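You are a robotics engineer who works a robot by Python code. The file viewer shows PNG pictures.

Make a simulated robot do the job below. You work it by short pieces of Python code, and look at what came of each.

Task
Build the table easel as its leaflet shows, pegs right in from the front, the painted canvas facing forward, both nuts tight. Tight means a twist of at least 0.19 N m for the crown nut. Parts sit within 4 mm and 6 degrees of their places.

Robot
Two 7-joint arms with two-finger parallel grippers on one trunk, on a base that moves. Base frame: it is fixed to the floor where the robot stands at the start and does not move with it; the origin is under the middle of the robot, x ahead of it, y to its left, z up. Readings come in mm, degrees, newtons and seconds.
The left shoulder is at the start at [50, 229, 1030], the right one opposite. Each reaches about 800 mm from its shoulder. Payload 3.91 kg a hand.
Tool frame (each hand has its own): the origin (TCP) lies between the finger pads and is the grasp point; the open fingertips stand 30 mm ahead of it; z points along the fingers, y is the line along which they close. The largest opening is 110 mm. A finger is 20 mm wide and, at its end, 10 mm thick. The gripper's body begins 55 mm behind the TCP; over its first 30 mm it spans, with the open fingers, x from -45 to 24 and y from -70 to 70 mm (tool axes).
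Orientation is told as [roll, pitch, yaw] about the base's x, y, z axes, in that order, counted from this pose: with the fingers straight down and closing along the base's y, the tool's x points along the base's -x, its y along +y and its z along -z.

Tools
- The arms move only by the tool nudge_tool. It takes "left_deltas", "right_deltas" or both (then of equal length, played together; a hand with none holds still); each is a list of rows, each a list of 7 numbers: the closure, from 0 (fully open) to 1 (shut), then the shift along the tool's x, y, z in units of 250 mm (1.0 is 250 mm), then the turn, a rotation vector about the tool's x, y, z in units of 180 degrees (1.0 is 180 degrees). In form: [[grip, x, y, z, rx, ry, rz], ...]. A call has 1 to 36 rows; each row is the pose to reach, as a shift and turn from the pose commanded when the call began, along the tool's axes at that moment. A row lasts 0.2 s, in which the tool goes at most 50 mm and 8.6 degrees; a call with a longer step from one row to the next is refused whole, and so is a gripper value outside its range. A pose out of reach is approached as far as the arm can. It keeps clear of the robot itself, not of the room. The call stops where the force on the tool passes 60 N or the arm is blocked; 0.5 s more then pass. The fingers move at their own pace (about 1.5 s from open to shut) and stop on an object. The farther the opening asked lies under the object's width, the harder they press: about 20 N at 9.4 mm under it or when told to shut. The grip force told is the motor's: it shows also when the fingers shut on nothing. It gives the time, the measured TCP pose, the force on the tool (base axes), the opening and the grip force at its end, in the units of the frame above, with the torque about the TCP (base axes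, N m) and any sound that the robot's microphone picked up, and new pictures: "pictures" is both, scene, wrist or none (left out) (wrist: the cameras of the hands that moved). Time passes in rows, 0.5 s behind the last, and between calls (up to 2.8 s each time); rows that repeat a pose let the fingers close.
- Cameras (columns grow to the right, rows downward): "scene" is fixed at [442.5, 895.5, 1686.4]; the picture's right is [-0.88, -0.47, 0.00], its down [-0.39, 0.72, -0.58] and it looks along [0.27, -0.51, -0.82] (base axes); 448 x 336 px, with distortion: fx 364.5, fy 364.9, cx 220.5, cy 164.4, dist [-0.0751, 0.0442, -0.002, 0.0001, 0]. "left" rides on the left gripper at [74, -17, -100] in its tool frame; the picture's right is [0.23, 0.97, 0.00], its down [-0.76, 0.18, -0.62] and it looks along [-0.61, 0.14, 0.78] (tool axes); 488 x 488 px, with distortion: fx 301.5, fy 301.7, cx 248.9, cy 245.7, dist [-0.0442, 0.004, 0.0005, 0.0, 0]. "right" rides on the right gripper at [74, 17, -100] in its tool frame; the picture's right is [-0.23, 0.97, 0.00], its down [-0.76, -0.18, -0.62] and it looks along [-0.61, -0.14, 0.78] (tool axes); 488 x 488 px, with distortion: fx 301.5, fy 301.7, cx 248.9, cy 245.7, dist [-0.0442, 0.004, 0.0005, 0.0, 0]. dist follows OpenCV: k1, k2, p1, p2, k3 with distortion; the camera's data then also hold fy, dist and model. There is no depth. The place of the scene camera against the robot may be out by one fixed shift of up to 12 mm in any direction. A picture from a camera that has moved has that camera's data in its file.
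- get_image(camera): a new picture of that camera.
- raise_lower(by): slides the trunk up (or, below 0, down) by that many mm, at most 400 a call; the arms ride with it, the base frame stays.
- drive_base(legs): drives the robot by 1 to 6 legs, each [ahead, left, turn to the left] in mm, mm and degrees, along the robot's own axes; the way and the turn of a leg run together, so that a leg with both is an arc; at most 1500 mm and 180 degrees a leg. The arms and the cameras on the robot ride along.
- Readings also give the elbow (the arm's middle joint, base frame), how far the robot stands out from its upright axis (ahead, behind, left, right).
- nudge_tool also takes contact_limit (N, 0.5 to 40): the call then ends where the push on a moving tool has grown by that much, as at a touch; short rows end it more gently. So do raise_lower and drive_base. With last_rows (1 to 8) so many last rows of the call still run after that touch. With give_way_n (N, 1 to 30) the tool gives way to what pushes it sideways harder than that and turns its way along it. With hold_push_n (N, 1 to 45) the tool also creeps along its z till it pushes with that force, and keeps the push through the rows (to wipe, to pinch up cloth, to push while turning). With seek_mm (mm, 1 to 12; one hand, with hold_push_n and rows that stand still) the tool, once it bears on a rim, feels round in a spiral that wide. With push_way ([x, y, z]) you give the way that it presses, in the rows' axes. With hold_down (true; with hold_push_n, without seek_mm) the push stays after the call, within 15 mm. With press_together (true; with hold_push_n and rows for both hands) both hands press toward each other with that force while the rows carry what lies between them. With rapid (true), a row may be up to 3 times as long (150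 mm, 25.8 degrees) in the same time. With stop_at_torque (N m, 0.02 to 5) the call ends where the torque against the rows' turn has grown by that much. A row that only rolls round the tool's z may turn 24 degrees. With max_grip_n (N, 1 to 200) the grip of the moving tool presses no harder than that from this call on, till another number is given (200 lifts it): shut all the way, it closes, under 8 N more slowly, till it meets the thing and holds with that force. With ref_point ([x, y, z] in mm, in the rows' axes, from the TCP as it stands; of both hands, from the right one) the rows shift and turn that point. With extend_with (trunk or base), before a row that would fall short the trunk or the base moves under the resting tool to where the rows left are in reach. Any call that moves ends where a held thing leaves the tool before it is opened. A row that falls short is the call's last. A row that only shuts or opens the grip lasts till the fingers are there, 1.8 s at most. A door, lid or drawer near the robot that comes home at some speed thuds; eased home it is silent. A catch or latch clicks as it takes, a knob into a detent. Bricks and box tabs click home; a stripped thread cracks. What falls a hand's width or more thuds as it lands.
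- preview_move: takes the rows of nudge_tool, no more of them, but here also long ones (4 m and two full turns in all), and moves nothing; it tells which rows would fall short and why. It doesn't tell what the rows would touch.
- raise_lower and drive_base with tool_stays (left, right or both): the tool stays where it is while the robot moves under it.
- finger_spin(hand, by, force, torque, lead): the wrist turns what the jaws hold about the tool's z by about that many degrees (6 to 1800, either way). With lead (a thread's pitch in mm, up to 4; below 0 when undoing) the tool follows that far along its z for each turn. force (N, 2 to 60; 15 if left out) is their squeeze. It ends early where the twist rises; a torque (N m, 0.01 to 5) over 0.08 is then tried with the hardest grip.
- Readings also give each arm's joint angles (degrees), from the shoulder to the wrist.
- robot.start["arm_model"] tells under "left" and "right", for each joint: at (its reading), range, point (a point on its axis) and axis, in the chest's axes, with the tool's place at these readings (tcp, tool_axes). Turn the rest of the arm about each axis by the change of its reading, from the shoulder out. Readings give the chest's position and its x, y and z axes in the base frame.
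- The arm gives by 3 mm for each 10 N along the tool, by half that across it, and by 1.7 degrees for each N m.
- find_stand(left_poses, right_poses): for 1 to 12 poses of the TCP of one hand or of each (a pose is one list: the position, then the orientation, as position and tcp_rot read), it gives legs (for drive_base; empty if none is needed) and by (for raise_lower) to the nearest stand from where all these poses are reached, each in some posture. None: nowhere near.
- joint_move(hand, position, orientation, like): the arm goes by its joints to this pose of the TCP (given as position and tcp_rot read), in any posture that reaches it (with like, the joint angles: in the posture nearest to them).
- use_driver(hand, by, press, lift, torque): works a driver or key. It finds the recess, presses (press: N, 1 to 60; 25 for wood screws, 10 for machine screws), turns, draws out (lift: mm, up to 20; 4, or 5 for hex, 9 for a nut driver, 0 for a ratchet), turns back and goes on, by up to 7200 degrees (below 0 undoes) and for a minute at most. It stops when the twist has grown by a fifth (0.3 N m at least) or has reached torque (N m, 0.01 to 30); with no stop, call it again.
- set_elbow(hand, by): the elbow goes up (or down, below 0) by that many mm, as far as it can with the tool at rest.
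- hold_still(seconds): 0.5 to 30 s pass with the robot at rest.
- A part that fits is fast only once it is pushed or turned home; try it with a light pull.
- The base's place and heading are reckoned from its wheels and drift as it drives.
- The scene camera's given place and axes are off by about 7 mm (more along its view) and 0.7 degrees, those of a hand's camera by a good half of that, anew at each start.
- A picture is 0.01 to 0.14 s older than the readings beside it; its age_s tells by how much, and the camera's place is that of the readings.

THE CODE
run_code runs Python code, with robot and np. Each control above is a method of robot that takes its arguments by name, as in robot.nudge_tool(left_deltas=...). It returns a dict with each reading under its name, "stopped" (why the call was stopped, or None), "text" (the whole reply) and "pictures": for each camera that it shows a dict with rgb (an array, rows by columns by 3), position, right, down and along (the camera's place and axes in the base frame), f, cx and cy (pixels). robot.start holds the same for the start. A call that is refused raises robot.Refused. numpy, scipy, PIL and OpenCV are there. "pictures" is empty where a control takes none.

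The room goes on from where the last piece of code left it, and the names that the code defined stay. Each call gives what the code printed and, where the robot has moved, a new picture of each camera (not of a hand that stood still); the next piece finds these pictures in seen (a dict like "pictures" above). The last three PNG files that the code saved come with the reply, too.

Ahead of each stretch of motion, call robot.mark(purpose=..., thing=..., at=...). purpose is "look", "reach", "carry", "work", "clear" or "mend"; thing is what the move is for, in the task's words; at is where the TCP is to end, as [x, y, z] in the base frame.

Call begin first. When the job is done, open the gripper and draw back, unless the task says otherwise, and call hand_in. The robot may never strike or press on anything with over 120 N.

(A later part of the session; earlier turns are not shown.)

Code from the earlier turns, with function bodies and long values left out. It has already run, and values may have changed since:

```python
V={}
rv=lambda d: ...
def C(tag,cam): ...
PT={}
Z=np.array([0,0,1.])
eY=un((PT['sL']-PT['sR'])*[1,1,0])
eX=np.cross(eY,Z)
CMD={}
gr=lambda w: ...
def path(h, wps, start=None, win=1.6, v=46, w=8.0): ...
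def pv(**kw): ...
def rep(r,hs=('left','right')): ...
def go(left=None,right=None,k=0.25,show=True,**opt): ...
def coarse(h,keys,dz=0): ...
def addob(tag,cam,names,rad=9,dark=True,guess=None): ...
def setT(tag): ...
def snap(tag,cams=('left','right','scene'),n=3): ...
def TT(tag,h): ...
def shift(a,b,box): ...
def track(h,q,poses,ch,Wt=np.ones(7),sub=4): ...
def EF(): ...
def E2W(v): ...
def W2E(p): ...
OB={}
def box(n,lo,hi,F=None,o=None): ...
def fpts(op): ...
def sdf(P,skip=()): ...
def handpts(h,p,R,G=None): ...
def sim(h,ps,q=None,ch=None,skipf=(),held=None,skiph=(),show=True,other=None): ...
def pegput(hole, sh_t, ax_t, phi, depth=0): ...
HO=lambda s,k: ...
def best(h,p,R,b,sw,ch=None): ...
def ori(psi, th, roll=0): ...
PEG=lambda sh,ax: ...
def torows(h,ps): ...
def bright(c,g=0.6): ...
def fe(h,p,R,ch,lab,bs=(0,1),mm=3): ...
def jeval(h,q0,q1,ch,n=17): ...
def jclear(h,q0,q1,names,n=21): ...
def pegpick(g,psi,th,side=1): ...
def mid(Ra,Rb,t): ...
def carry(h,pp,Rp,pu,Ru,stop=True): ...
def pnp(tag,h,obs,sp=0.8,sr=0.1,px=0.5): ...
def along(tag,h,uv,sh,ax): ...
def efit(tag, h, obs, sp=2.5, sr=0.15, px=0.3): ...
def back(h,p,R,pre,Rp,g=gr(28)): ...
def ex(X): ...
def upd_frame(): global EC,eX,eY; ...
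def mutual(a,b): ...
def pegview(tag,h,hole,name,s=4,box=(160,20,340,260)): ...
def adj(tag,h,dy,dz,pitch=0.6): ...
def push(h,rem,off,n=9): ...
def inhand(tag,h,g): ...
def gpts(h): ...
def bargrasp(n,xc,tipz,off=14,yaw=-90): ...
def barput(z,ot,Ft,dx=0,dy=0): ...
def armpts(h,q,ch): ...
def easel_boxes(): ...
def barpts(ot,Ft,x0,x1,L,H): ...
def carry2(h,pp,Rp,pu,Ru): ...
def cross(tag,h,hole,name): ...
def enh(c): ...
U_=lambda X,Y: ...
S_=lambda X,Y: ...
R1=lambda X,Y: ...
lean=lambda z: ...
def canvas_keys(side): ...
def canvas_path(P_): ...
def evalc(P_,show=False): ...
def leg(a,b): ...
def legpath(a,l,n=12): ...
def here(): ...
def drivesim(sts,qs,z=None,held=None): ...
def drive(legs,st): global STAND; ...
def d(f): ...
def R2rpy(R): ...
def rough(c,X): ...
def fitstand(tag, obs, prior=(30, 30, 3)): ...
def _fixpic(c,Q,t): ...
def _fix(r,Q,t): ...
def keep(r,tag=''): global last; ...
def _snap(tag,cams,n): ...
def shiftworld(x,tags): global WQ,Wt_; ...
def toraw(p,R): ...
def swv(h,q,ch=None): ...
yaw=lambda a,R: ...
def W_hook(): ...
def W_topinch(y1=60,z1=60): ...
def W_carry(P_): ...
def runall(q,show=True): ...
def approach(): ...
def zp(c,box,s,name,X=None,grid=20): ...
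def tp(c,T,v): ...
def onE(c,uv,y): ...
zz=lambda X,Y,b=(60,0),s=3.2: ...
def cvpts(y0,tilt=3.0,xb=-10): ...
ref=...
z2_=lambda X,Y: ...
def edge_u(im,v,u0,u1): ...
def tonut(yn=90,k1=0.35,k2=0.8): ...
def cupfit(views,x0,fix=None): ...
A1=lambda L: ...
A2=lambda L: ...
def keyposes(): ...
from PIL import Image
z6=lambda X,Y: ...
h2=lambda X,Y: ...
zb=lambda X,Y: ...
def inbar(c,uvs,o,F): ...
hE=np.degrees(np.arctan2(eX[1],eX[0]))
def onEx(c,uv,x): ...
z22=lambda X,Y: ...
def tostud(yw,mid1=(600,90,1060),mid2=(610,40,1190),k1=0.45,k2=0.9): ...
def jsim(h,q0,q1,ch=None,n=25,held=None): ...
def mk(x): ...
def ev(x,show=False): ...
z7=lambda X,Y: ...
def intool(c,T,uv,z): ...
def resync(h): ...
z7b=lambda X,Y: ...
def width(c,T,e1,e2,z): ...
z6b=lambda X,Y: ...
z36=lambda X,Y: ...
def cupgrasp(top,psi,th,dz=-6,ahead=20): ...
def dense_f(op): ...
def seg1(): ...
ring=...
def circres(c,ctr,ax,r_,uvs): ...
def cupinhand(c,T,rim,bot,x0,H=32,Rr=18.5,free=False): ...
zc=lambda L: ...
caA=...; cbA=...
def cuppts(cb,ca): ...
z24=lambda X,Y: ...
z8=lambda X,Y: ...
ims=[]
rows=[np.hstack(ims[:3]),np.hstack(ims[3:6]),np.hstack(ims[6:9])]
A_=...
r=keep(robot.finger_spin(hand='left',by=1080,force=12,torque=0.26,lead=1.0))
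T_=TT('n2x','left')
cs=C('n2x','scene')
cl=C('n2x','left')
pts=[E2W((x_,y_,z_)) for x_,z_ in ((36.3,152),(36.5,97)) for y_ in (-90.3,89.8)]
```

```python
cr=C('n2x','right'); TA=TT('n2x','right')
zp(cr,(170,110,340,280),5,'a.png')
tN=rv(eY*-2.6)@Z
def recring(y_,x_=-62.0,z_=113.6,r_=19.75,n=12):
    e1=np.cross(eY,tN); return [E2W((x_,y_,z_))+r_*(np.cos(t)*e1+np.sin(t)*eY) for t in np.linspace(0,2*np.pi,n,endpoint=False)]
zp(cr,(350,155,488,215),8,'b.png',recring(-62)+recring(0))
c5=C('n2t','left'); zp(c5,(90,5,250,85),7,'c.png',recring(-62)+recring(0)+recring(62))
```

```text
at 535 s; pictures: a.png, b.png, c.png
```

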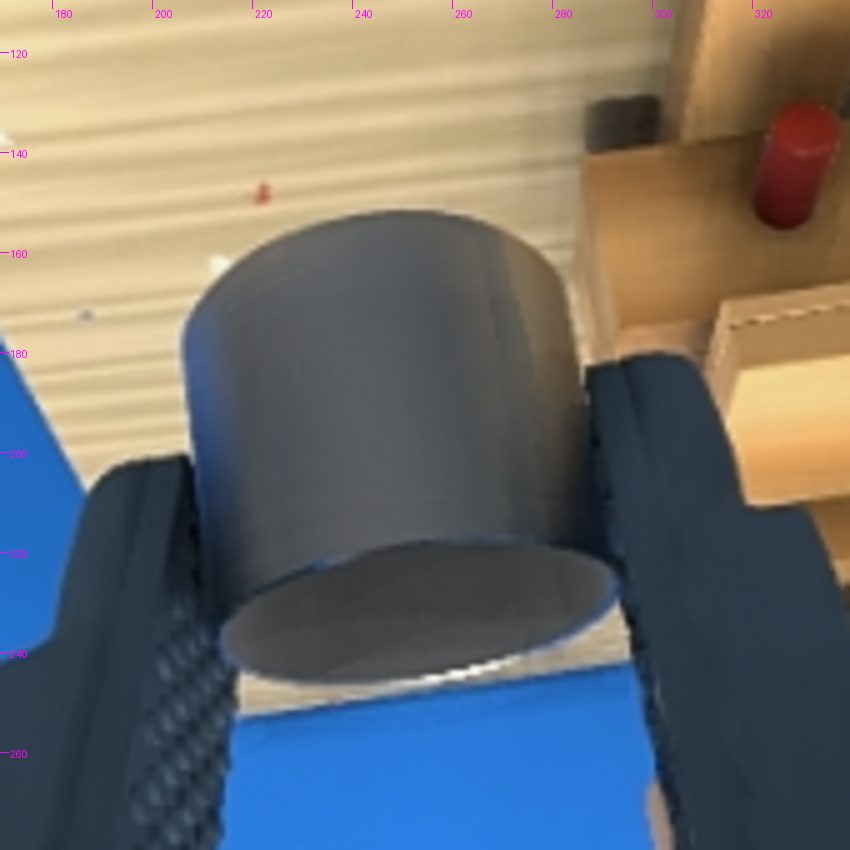

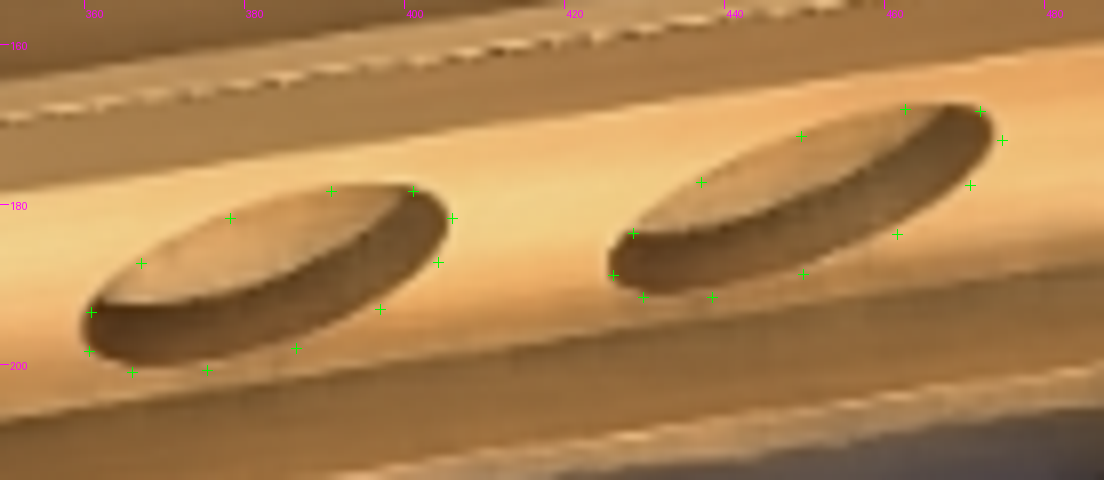

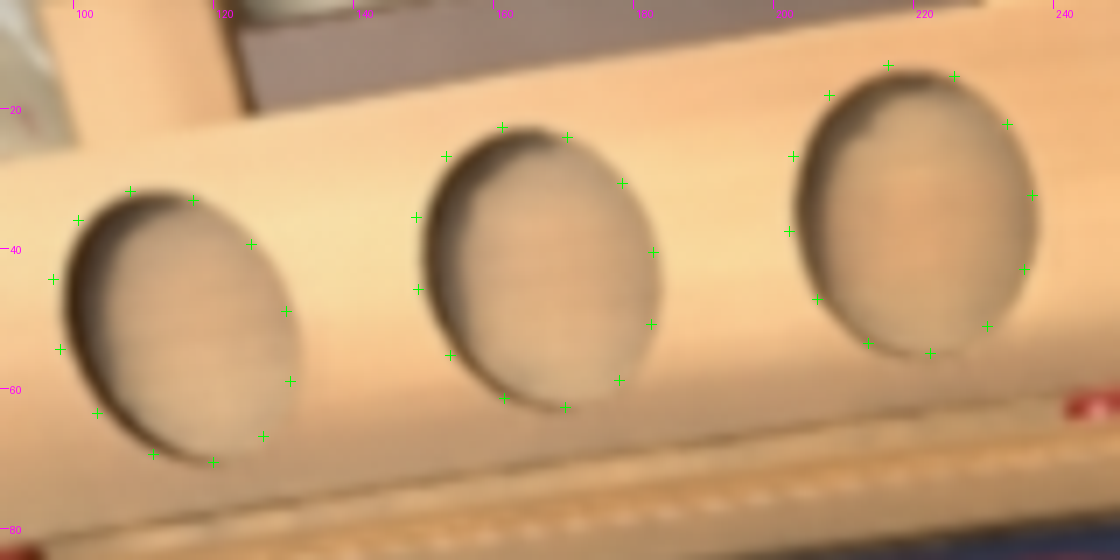

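```python
zc5=lambda L:[zz(X,Y,(170,110),5) for X,Y in L]
cbA,caA=cupinhand(cr,TA,zc5([(220,636),(262,592),(350,556),(470,536),(570,543),(620,583),(585,632),(500,667),(370,686),(270,678)]),zc5([(184,340),(222,272),(300,228),(400,209),(490,222),(548,262)]),(cbA,caA),free=True)
hA=cuppts(cbA,caA)
def align(a,b):
    v=np.cross(a,b); s=np.linalg.norm(v); return np.eye(3) if s<1e-9 else rv(v/s*np.degrees(np.arctan2(s,a@b)))
def cupput(cb,ca,y_,h_,psi,x_=-61.7):
    R=ori(psi,35); R=align(R@ca,tN)@R
    return E2W((x_,y_,113.6))+tN*h_-R@cb,R
pP,RP=cupput(cbA,caA,-62.3,13,hE+6)
pr,Rr_=CMD['right']
b=path('right',[(pP-eX*45+Z*10-eY*15,RP,None,0.6),(pP,RP,None,0.3)])
sR=sim('right',b,held=hA)
box('nutL',(-16,76,381),(11,103,397))
p_,R_=CMD['left']; pS=E2W((45,235,205)); RS=ori(-85,45)
aL=path('left',[(p_+Z*32,R_,None,0.5),(p_+Z*42+eY*75+eX*10,mid(R_,ori(-85,0),0.45),gr(45)),(E2W((35,240,340)),mid(ori(-110,0),RS,0.5),gr(52)),(pS,RS,None,0.8)])
sL=sim('left',aL[2:]); print(' '.join(str(x.round().astype(int)) for x,e in sL['tr'][::2])); print(mutual(aL,b))
pB,RB=cupgrasp(PT['cupB'],-8,35); preB=pB-RB[:,2]*35+Z*25
a2=path('left',[(preB+np.array([-50,10,55]),mid(RS,RB,0.7)),(preB,RB,None,0.6)],start=aL[-1]); s2=sim('left',a2,q=sL['q'])
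r=pv(left=aL,right=b)
```

```text
cup in hand [13.5  0.1 41.1 -0.3 -0.5] res [-0.3 -0.4 -0.1  0.3  0.5 -0.   0.4  0.2 -0.3 -0.4  0.9 -0.1 -0.   0.1 -0.2 -0.2 -0.1 -0.5]
right 10 rows err 0.0 margin 21 (j4 row 0) arm (140.3, 'darkOn', 6, 9) hand (42.6, 'canvas', 135, 9) fing (11.6, 'ledgeOn', 1, 9) held (6.9, 'trayBar', 12, 9) qend [61, 26, -78, 108, 41, -67, 41]
left 17 rows err 0.0 margin 2 (j6 row 0) arm (190.3, 'nutL', 12, 0) hand (91.2, 'nutL', 141, 8) fing (20.0, 'nutL', 9, 0) held None qend [84, 91, -102, 114, 119, -39, -54]
[ 109   40  -78   93  107 -113  -88] [ 111   45  -79   96  109 -113  -75] [ 114   49  -82   98  110 -113  -61] [ 112   57  -82  103  111 -109  -51] [ 108   67  -83  109  110 -100  -43] [103  78 -85 113 109 -89 -38] [ 97  87 -89 116 109 -73 -38] [ 88  91 -96 116 112 -52 -45] [  84   91 -102  114  119  -39  -54]
236.0
left 14 rows err 0.0 margin 29 (j4 row 3) arm (140.0, 'ledgeOn', 6, 13) hand (83.1, 'ledgeOn', 92, 10) fing (34.6, 'cupB', 18, 13) held None qend [74, 66, -102, 97, 41, -49, 77]
19 rows: every row is in reach
at 535 s; pictures: scene
```

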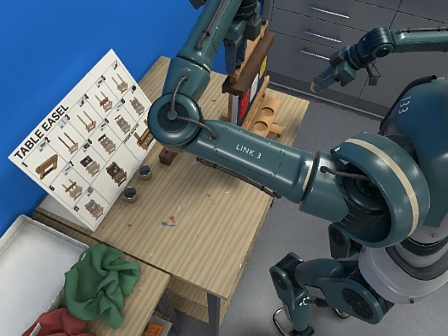

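```python
robot.mark(purpose='carry',thing='first cup',at=toraw(*cupput(cbA,caA,-62.3,-8,hE+6))[0])
r=go(left=aL,right=b); snap('cAo',n=8); cr=C('cAo','right'); TA=TT('cAo','right'); cl=C('cAo','left')
print(W2E(TA[0]+TA[1]@cbA))
zp(cr,(170,90,340,260),6,'a.png',recring(-62.3,-61.7))
zp(cl,(130,40,350,230),5.4,'b.png',[E2W((x_,89.8,z_)) for x_,z_ in ((36.3,152),(36.5,97),(-9.9,149),(-9.3,95))])
```

```text
t 539.3 stopped: None
left p [746.1 463.  965.3] rpy [ -0.3 -44.9 -85.1] | -cmd [1.  1.2 0.4] [0.08, 0.22, -0.33] fk-cmd [ 0.8  0.1 -0.2] 
   F [-0.3, -0.5, -0.4] T [-0.01, 0.04, 0.0] open 52.1 gf 0.0 q [92.5, 91.2, -110.2, 114.0, 119.1, -39.9, -53.9] elb [542.1, 811.0, 1186.1]
right p [652.4 153.9 926.6] rpy [  0.  -36.8  11.1] | -cmd [ 0.6  0.7 -0.8] [0.08, 0.19, -0.18] fk-cmd [ 1.5 -1.1 -1. ] 
   F [-0.2, -0.1, -0.1] T [0.02, -0.01, 0.02] open 36.8 gf 12.1 q [60.9, 26.1, -77.8, 107.1, 41.8, -66.7, 40.4] elb [326.8, -79.1, 1055.5]
   left joints allow a turn about the tool's z of: [110.0, -220.0]
   right joints allow a turn about the tool's z of: [180.0, -280.0]
   chest position: [232.8, 367.1, 1191.3]
[-61.5 -62.1 125.6]
at 539 s; pictures: scene, right, left, a.png, b.png
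```

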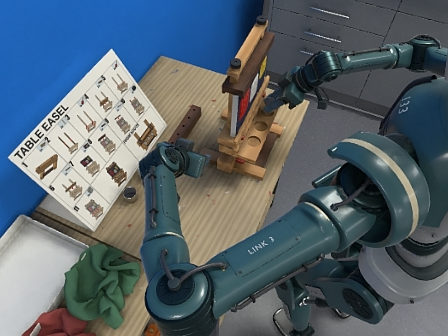

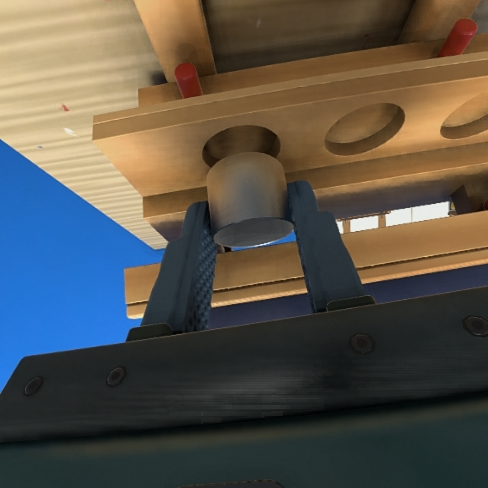

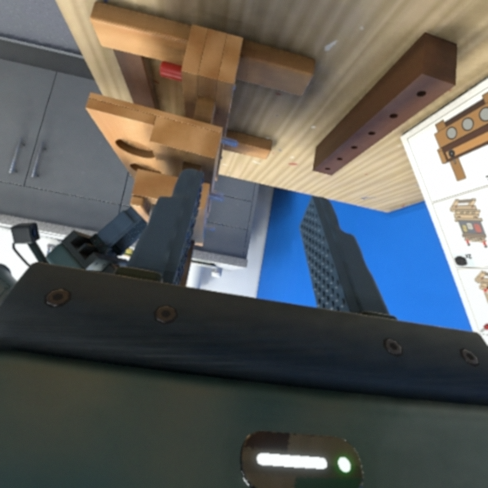

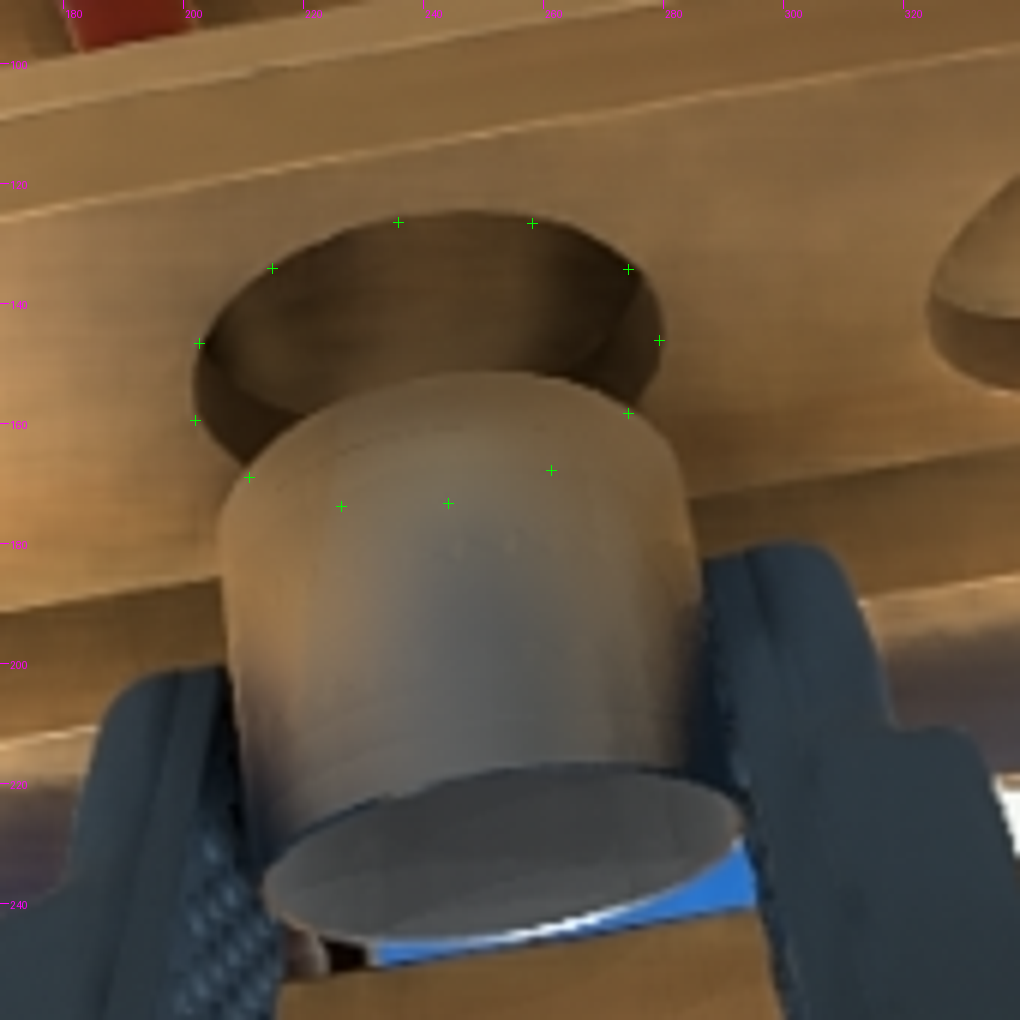

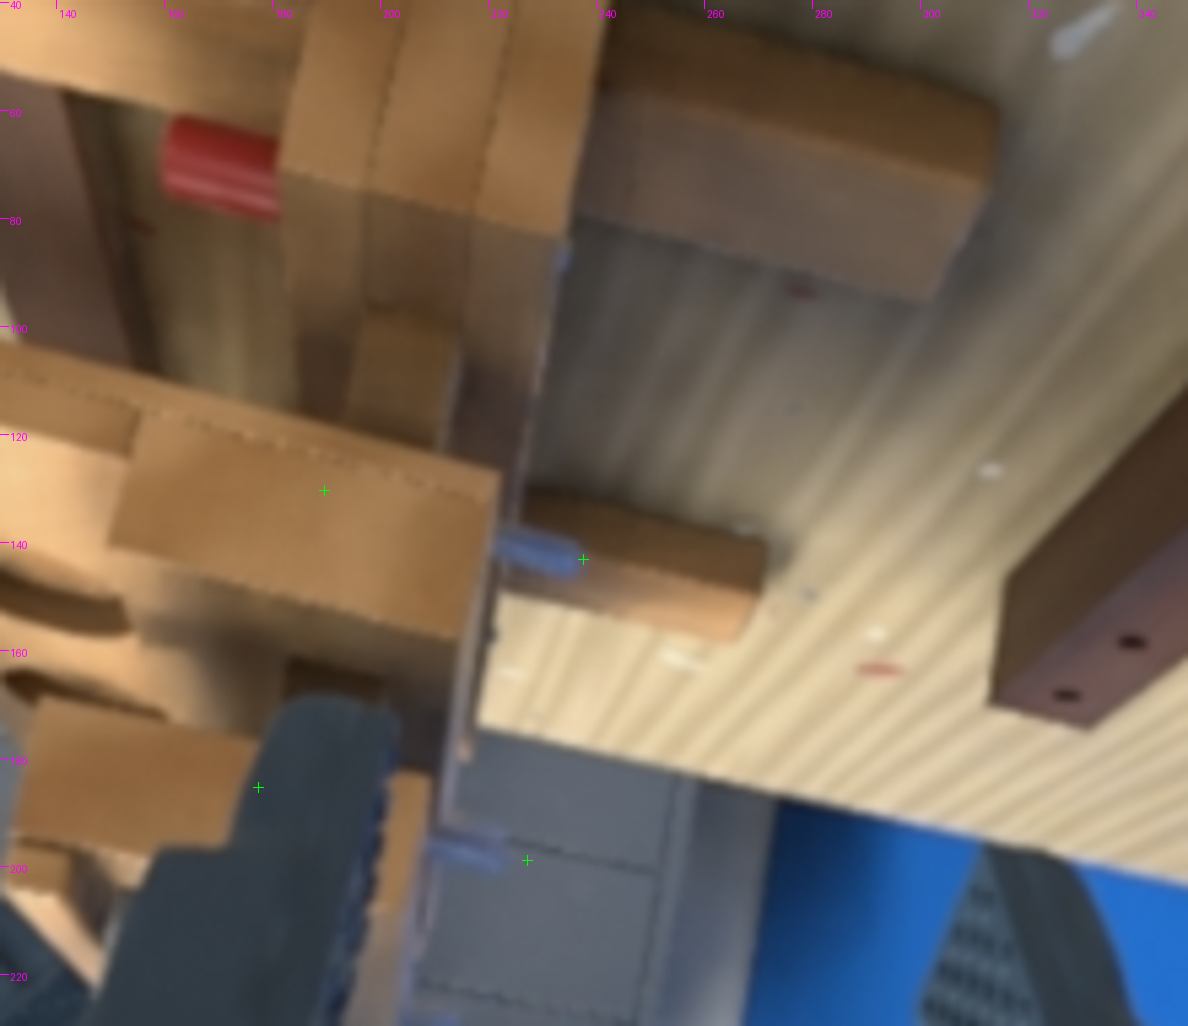

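```python
p_,R_=CMD['right']; dl=E2W((-61.7,-62.1,113.6))-(TA[0]+TA[1]@cbA); print(dl,EF().T@dl)
r=go(right=path('right',[(p_+dl+tN*3,R_,None,0.1),(p_+dl-tN*10,R_,None,0.04)]),contact_limit=2.5,k=0)
snap('cAd',n=4); cr=C('cAd','right'); TA=TT('cAd','right'); print(W2E(TA[0]+TA[1]@cbA))
zp(cr,(170,110,340,280),5,'a.png')
```

```text
[ -0.2   0.  -12. ] [ -0.2   0.  -12. ]
t 541.8 stopped: stopped in row 10 (right hand): the force on the tool changed by as much as was asked; the commanded pose now lies on the row's line, as far along as the tool got
right p [652.6 154.5 910. ] rpy [ -0.  -37.   11.2] | -cmd [0.3 1.3 4.8] [0.08, -0.05, -0.06] fk-cmd [ 0.9 -1.2  4.3] 
   F [0.2, -0.1, -0.2] T [0.01, -0.02, -0.01] open 36.8 gf 12.2 q [59.1, 26.0, -78.6, 105.9, 39.7, -64.9, 40.3] elb [322.3, -77.1, 1047.0]
   right joints allow a turn about the tool's z of: [180.0, -290.0]
   chest position: [232.7, 367.1, 1191.3]
   stopped in row 10 (right hand): the force on the tool changed by as much as was asked; the commanded pose now lies on the row's line, as far along as the tool got
[-61.2 -62.1 109.1]
at 542 s; pictures: scene, right, a.png
```

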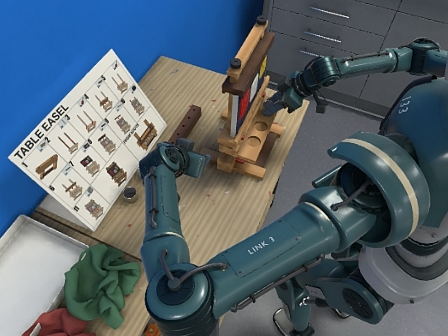

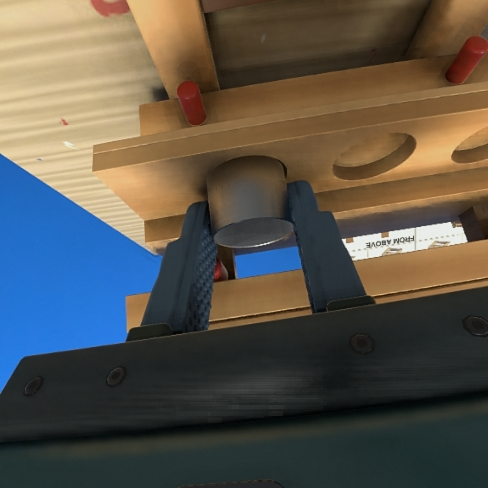

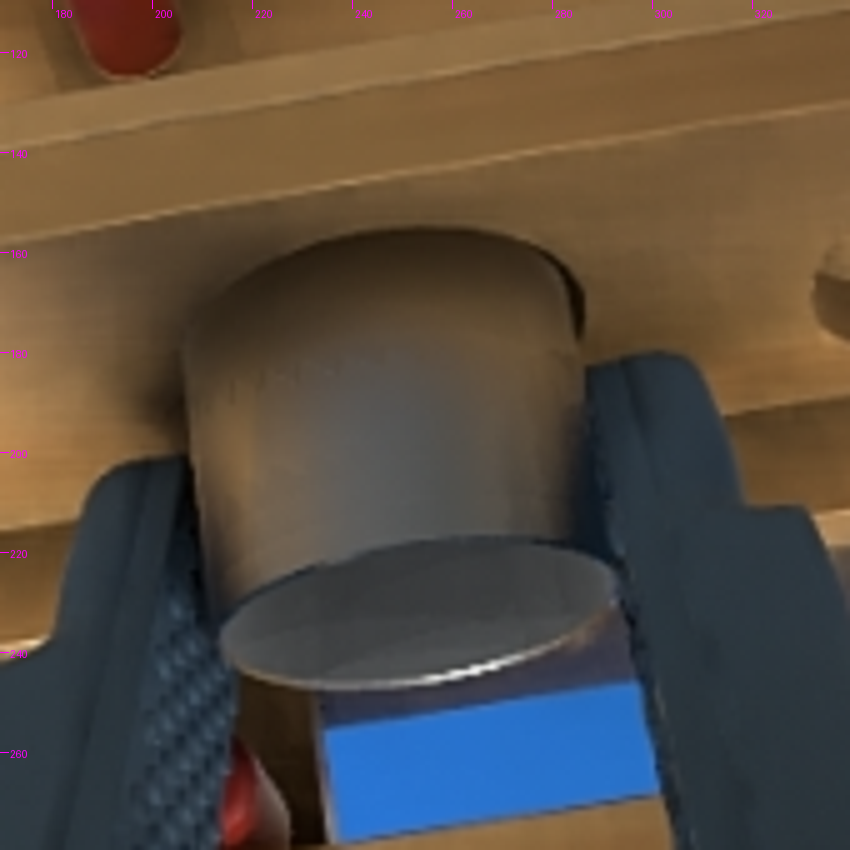

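```python
box('cupAon',(-82,-81,106),(-43,-43,139))
pr,Rr_=CMD['right']
Rpg=ori(hE+7,70); tipU=np.array([-10,0,30.]); ppg=E2W((-52,-94,148.5))-Rpg@tipU
b=[(pr,Rr_,gr(45))]*2+path('right',[(pr-Rr_[:,2]*22+Z*10,Rr_,gr(45),0.4),(ppg-eX*30+Z*22+eY*10,mid(Rr_,Rpg,0.55),gr(20),0.8),(ppg-eX*6+Z*2,Rpg,1.0,0.7),(ppg,Rpg,1.0,0.3)],start=(pr,Rr_,gr(45)))
print([sdf(handpts('right',p[0],p[1],dense_f(max(110*(1-p[2]),0))))[:2] for p in b]); sR=sim('right',b[4:])
preB=pB-RB[:,2]*35+Z*25
aL=path('left',[(preB+np.array([-55,10,55]),mid(CMD['left'][1],RB,0.7)),(preB,RB,None,0.6)]); s2=sim('left',aL)
r=pv(left=aL,right=b)
```

```text
[(1.4, 'cupAon'), (1.4, 'cupAon'), (1.8, 'cupAon'), (0.9, 'cupAon'), (6.6, 'cupAon'), (8.8, 'cupAon'), (11.8, 'cupAon'), (10.1, 'cupAon'), (1.1, 'cupAon'), (1.9, 'cupAon'), (3.8, 'cupAon'), (2.6, 'cupAon')]
right 8 rows err 0.0 margin 25 (j4 row 3) arm (161.4, 'darkOn', 6, 0) hand (56.8, 'trayShelf', 102, 7) fing (-3.7, 'cupAon', 28, 5) held None qend [37, 37, -69, 110, -1, -30, 53]
left 14 rows err 0.0 margin 28 (j4 row 3) arm (140.2, 'ledgeOn', 6, 13) hand (82.1, 'ledgeOn', 92, 10) fing (34.6, 'cupB', 18, 13) held None qend [80, 65, -111, 97, 41, -48, 80]
14 rows: every row is in reach
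at 542 s; pictures: scene
```

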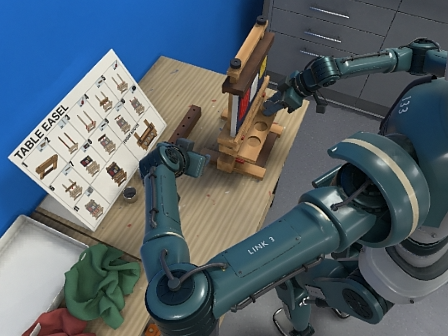

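```python
OB.pop('cupAon')
def cupd(P,ys):
    e=np.array([W2E(p[:3]) for p in P]); out=[]
    for y_ in ys:
        dr=np.hypot(e[:,0]+62.5,e[:,1]-y_)-18.7; dz=e[:,2]-140; out.append(np.where((dr<0)&(dz<0),np.maximum(dr,dz),np.hypot(np.maximum(dr,0),np.maximum(dz,0))).min())
    return round(min(out),1)
Rpg=ori(hE+8,62); ppg=E2W((-50,-96,148.5))-Rpg@tipU
b=[(pr,Rr_,gr(45))]*2+path('right',[(pr-Rr_[:,2]*24+Z*10,Rr_,gr(45),0.4),(ppg-eX*28+Z*30+eY*8,mid(Rr_,Rpg,0.6),1.0,0.5),(ppg-eX*14+Z*14-eY*2,Rpg,1.0,0.3),(ppg,Rpg,1.0,0.25)],start=(pr,Rr_,gr(45)))
ops=[45,45]+[max(45-14*max(i-4,0),0) for i in range(len(b)-2)]
dd=[cupd(handpts('right',p[0],p[1],dense_f(max(110*(1-p[2]),o))),[-62]) for p,o in zip(b,ops)]; print(dd,[round(110*(1-p[2])) for p in b])
print('push end',cupd(handpts('right',ppg+eX*16,Rpg,dense_f(0)),[-62]),sdf(handpts('right',ppg+eX*15,Rpg,dense_f(0)),('pegR2',))[:2])
sR=sim('right',b[4:]); r=pv(left=aL,right=b)
if 'every row' in r['text'] and min(dd)>2.5:
    robot.mark(purpose='reach',thing='second cup; right top peg',at=toraw(pB,RB)[0])
    r=go(left=aL,right=b); snap('cBh',n=6); cl=C('cBh','left'); cr=C('cBh','right'); Tp=TT('cBh','right'); print(W2E(Tp[0]+Tp[1]@tipU))
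    zp(cl,(130,60,370,300),4,'a.png',ring(PT['cupB'],18.6))
    zp(cr,(170,60,410,300),4.5,'b.png',[E2W((-39,-90.3,147.6)),E2W((-35,-90.3,147.6))]+recring(-62.3,-61.7))
```

```text
[np.float64(3.3), np.float64(3.3), np.float64(3.5), np.float64(4.8), np.float64(11.0), np.float64(13.6), np.float64(15.7), np.float64(18.8), np.float64(20.4), np.float64(19.6), np.float64(17.2), np.float64(14.8), np.float64(12.7), np.float64(9.7), np.float64(8.0), np.float64(7.8)] [45, 45, 45, 44, 33, 22, 10, 0, 0, 0, 0, 0, 0, 0, 0, 0]
push end 5.9 (5.3, 'ledgeOn')
right 12 rows err 0.0 margin 25 (j4 row 4) arm (157.7, 'darkOn', 6, 0) hand (58.4, 'canvas', 135, 0) fing (12.2, 'ledgeOn', 1, 11) held None qend [45, 38, -73, 111, 15, -37, 45]
16 rows: every row is in reach
t 545.2 stopped: None
left p [883.3 474.4 855.2] rpy [ -0.2 -35.   -8.2] | -cmd [ 0.4 -0.3 -0.8] [-0.16, 0.02, -0.33] fk-cmd [-0.4 -0.4 -1.3] 
   F [-0.7, -0.3, -0.9] T [0.0, 0.02, -0.02] open 52.1 gf 0.1 q [79.0, 64.9, -109.6, 96.7, 40.9, -47.2, 79.6] elb [641.8, 715.0, 1156.4]
right p [650.5 116.2 913.8] rpy [ -0.7 -61.9  13.9] | -cmd [ 0.1 -0.1  0.1] [-0.34, 0.02, 0.0] fk-cmd [ 0.3 -0.6 -0.7] 
   F [0.6, 0.8, 0.3] T [-0.01, 0.0, -0.02] open 0.0 gf 15.6 q [44.7, 37.3, -72.5, 110.1, 14.9, -37.4, 44.1] elb [240.8, -94.9, 1011.6]
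   left joints allow a turn about the tool's z of: [270.0, -100.0]
   right joints allow a turn about the tool's z of: [170.0, -310.0]
   chest position: [231.3, 367.9, 1191.7]
[-49.4 -96.2 148. ]
at 545 s; pictures: scene, right, left, a.png, b.png
```

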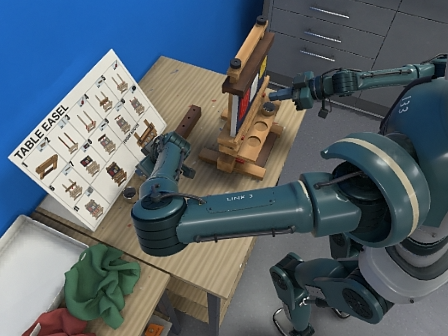

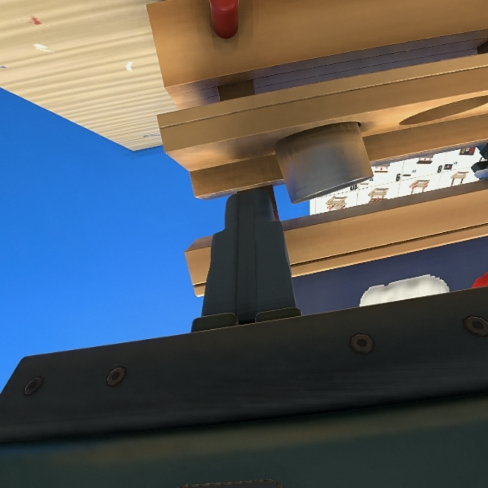

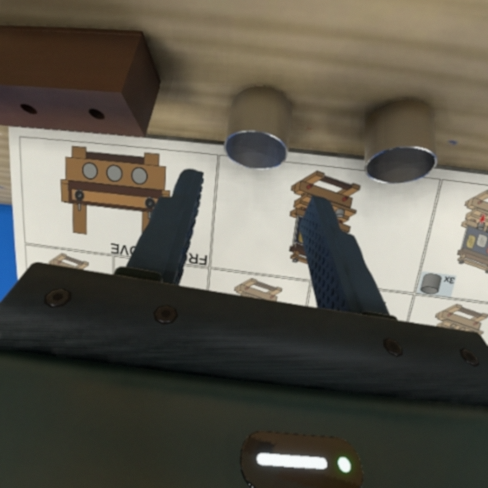

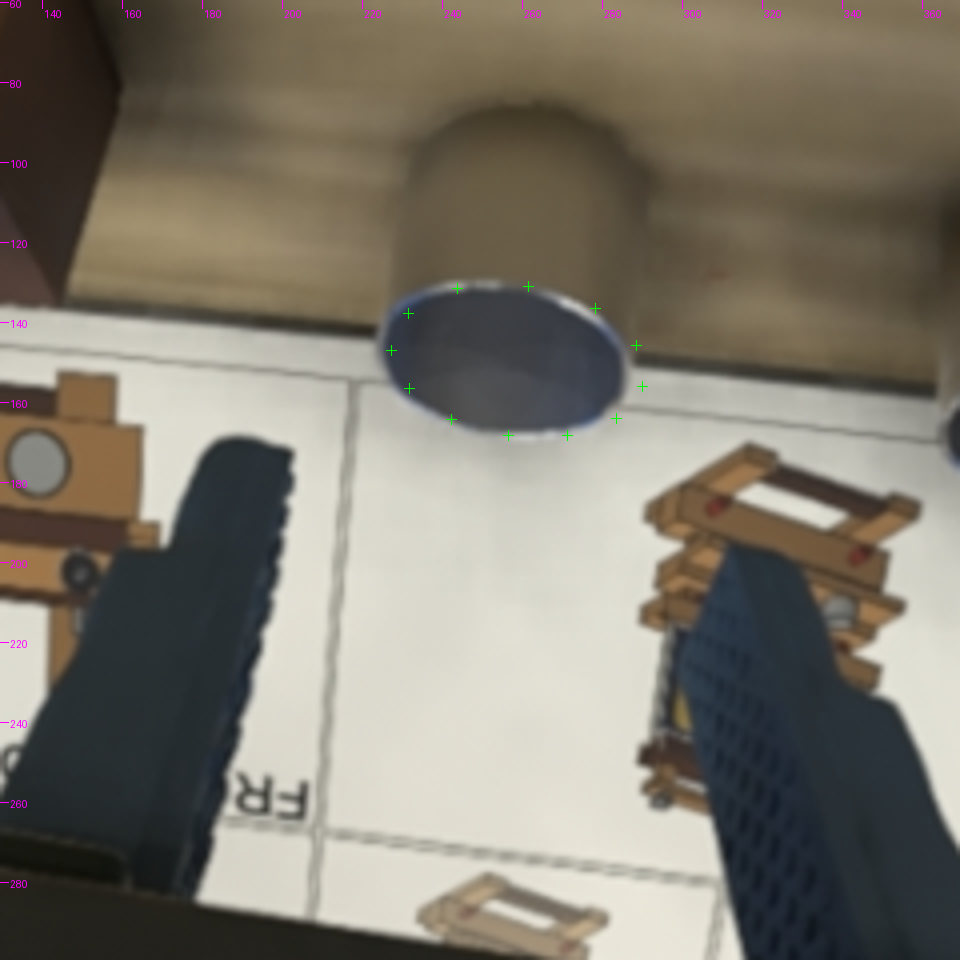

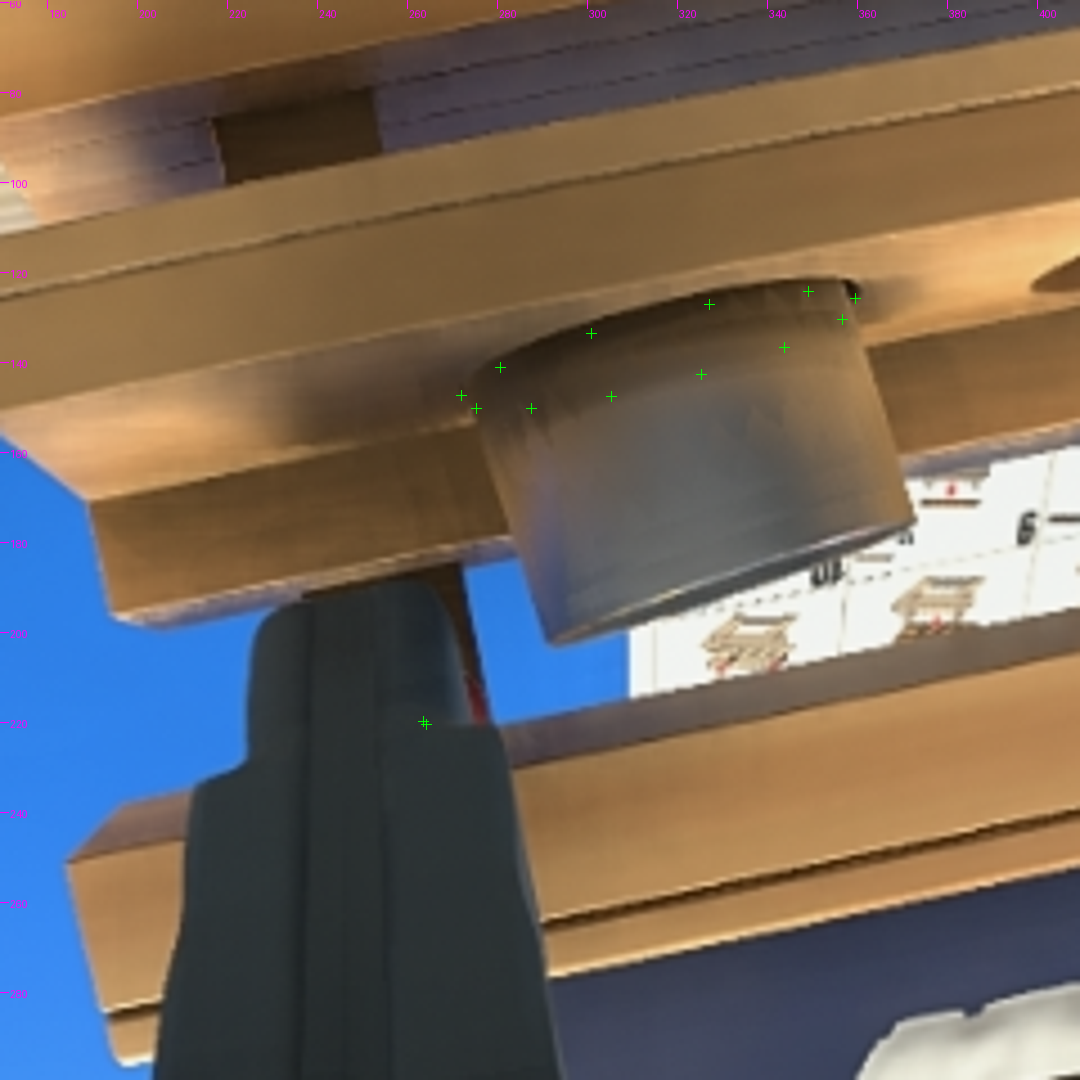

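```python
z45=lambda X,Y:zz(X,Y,(170,60),4.5)
print('cup rim side points',onEx(cr,z45(552,645),-62),onEx(cr,z45(917,522),-62),'tray at cup',onEx(cr,z45(472,385),-62),onEx(cr,z45(861,295),-62))
p_,R_=CMD['right']
robot.mark(purpose='mend',thing='right top peg: press it home again',at=toraw(p_+eX*15,R_)[0])
r=go(right=path('right',[(p_+eX*8+eY*1.5,R_,None,0.08),(p_+eX*16.3+eY*1.5,R_,None,0.025)]),contact_limit=6,k=0)
snap('pgR',n=6); Tp=TT('pgR','right'); print(W2E(Tp[0]+Tp[1]@tipU))
zp(C('pgR','right'),(170,60,410,300),4,'b.png')
cs=C('pgR','scene'); zp(cs,(200,0,300,150),7,'c.png',ref)
```

```text
cup rim side points [-62.  -77.6 139.9] [-62. -38. 135.] tray at cup [-62.  -80.9 112.9] [-62.  -40.4 111.6]
t 548.2 stopped: stopped in row 12 (right hand): the force on the tool changed by as much as was asked; the commanded pose now lies on the row's line, as far along as the tool got
right p [663.9 119.6 913.9] rpy [ -0.7 -61.8  13.9] | -cmd [-2.7  0.4  0.3] [-0.27, 0.11, 0.01] fk-cmd [-4.5 -0.2 -0.9] 
   F [-2.3, 0.0, -0.4] T [-0.01, -0.02, -0.02] open 0.0 gf 16.0 q [45.7, 35.3, -72.7, 107.8, 15.9, -37.4, 43.4] elb [254.0, -88.7, 1014.3]
   right joints allow a turn about the tool's z of: [160.0, -310.0]
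   chest position: [231.1, 367.8, 1191.7]
   stopped in row 12 (right hand): the force on the tool changed by as much as was asked; the commanded pose now lies on the row's line, as far along as the tool got
[-37.2 -94.4 148.1]
at 548 s; pictures: scene, right, b.png, c.png
```

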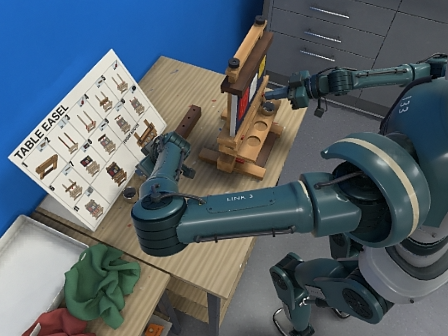

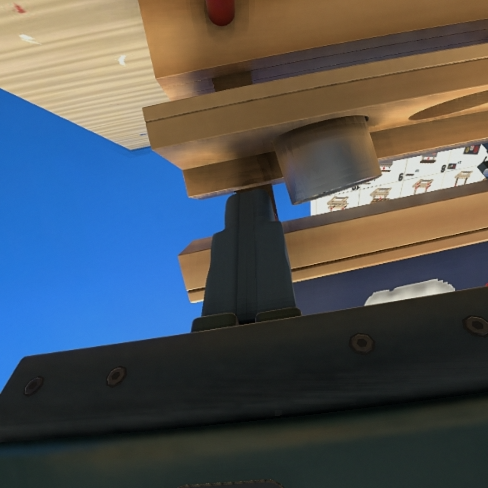

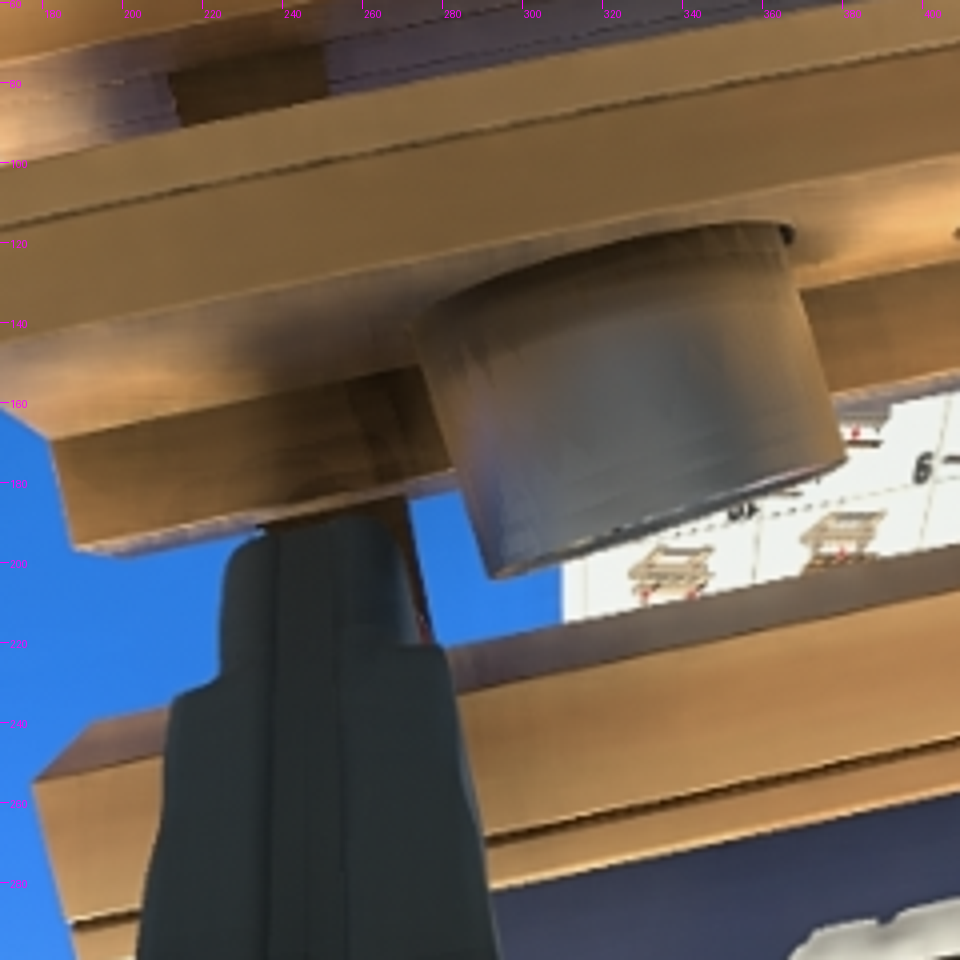

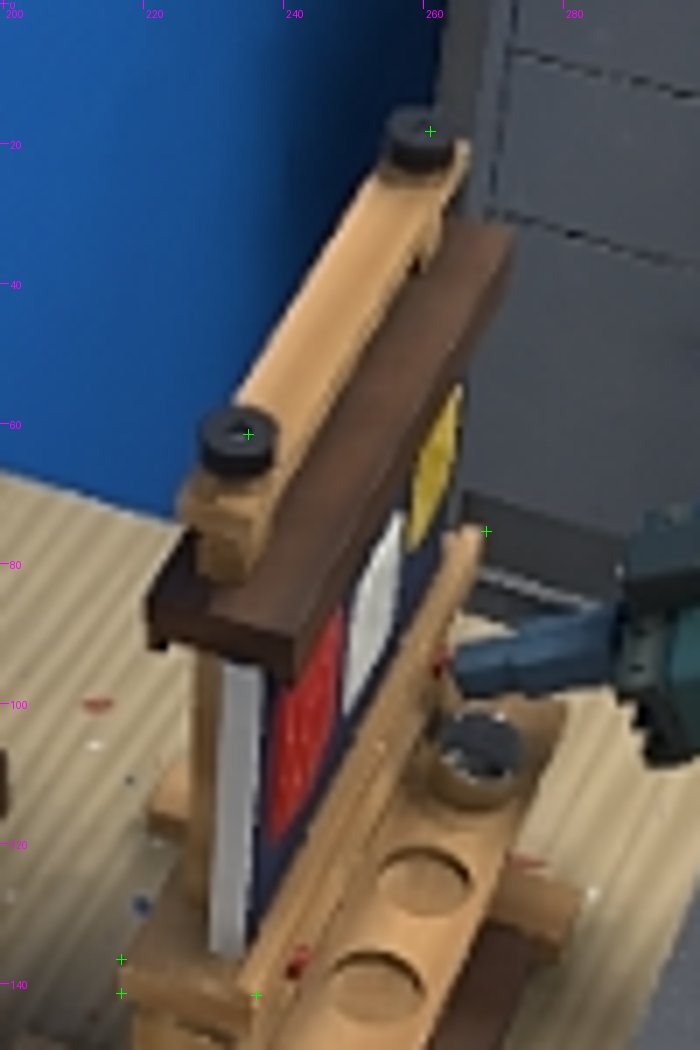

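```python
p_,R_=CMD['right']; print(W2E(p_+R_@tipU))
steps=[(0.5,0.5),(1.0,1.0),(1.6,1.4),(2.2,1.7),(2.8,1.9),(3.4,2.1),(4.0,2.2),(4.5,2.3),(4.5,2.3),(4.5,2.3)]
r=go(right=[(p_+eX*a_+Z*b_,R_,1.0) for a_,b_ in steps],contact_limit=5,k=0)
snap('pgR2',n=8); Tp=TT('pgR2','right'); print(W2E(Tp[0]+Tp[1]@tipU))
zp(C('pgR2','right'),(170,60,410,300),4,'b.png')
cs=C('pgR2','scene'); zp(cs,(200,0,300,150),7,'c.png',ref)
```

```text
[-37.3 -94.2 148. ]
t 550.5 stopped: None
right p [666.1 120.1 914.8] rpy [ -0.7 -61.8  13.9] | -cmd [-1.4  0.4 -0.8] [0.01, -0.03, 0.01] fk-cmd [-1.2 -0.2 -0.5] 
   F [-3.5, -0.5, 0.6] T [0.01, -0.0, -0.02] open 0.0 gf 16.1 q [46.3, 34.7, -72.7, 107.2, 16.5, -37.6, 43.1] elb [257.5, -89.3, 1013.7]
   right joints allow a turn about the tool's z of: [160.0, -310.0]
   chest position: [230.9, 367.8, 1191.7]
[-33.4 -94.1 150.1]
at 550 s; pictures: scene, right, b.png, c.png
```

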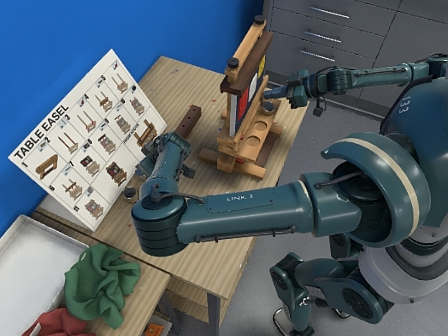

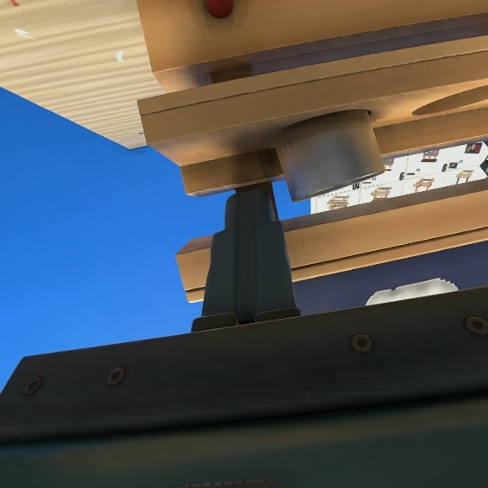

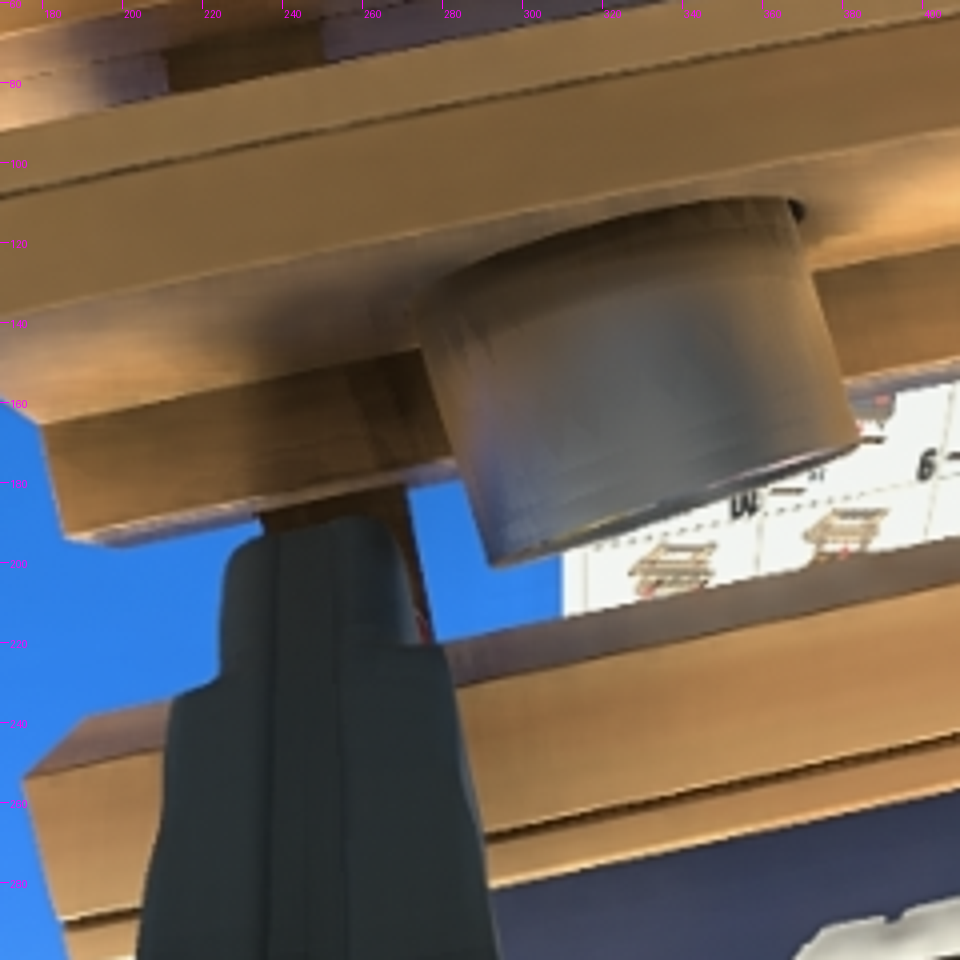

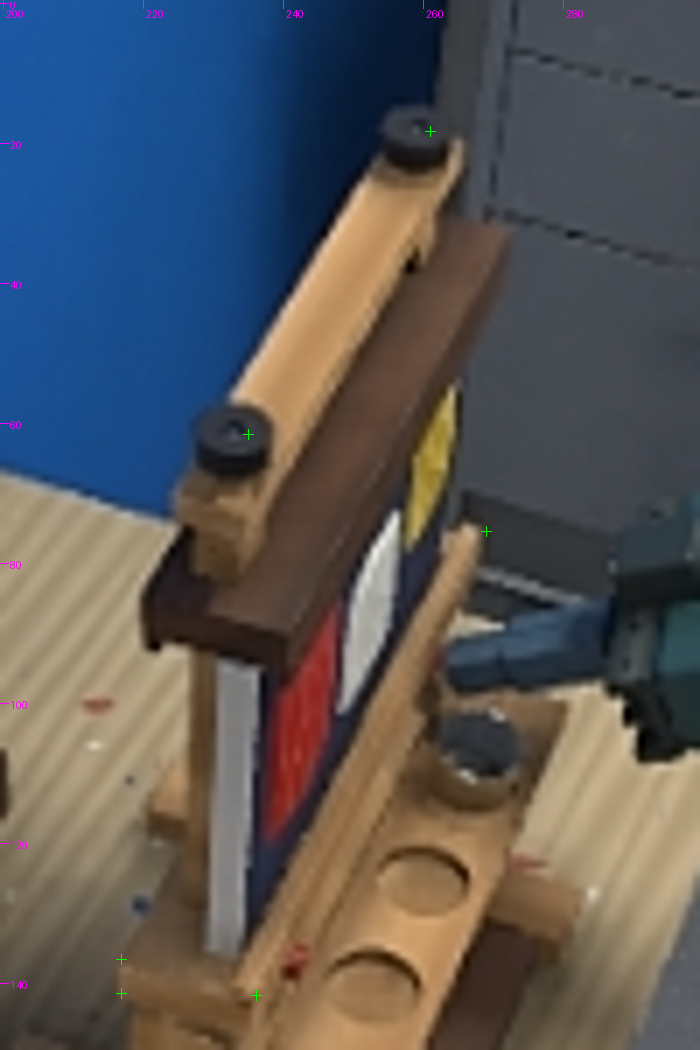

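```python
def gam(c,box_,s,name,g=0.6):
    im=c['rgb'][box_[1]:box_[3],box_[0]:box_[2]].astype(float); im=(im/im.max())**g*255
    Image.fromarray(im.astype(np.uint8)).resize(((box_[2]-box_[0])*s,(box_[3]-box_[1])*s),Image.BICUBIC).save(name)
gam(C('cBh','right'),(260,105,390,215),9,'a.png')
gam(C('cAd','right'),(190,140,310,215),9,'b.png')
```

```text
at 550 s; pictures: a.png, b.png
```

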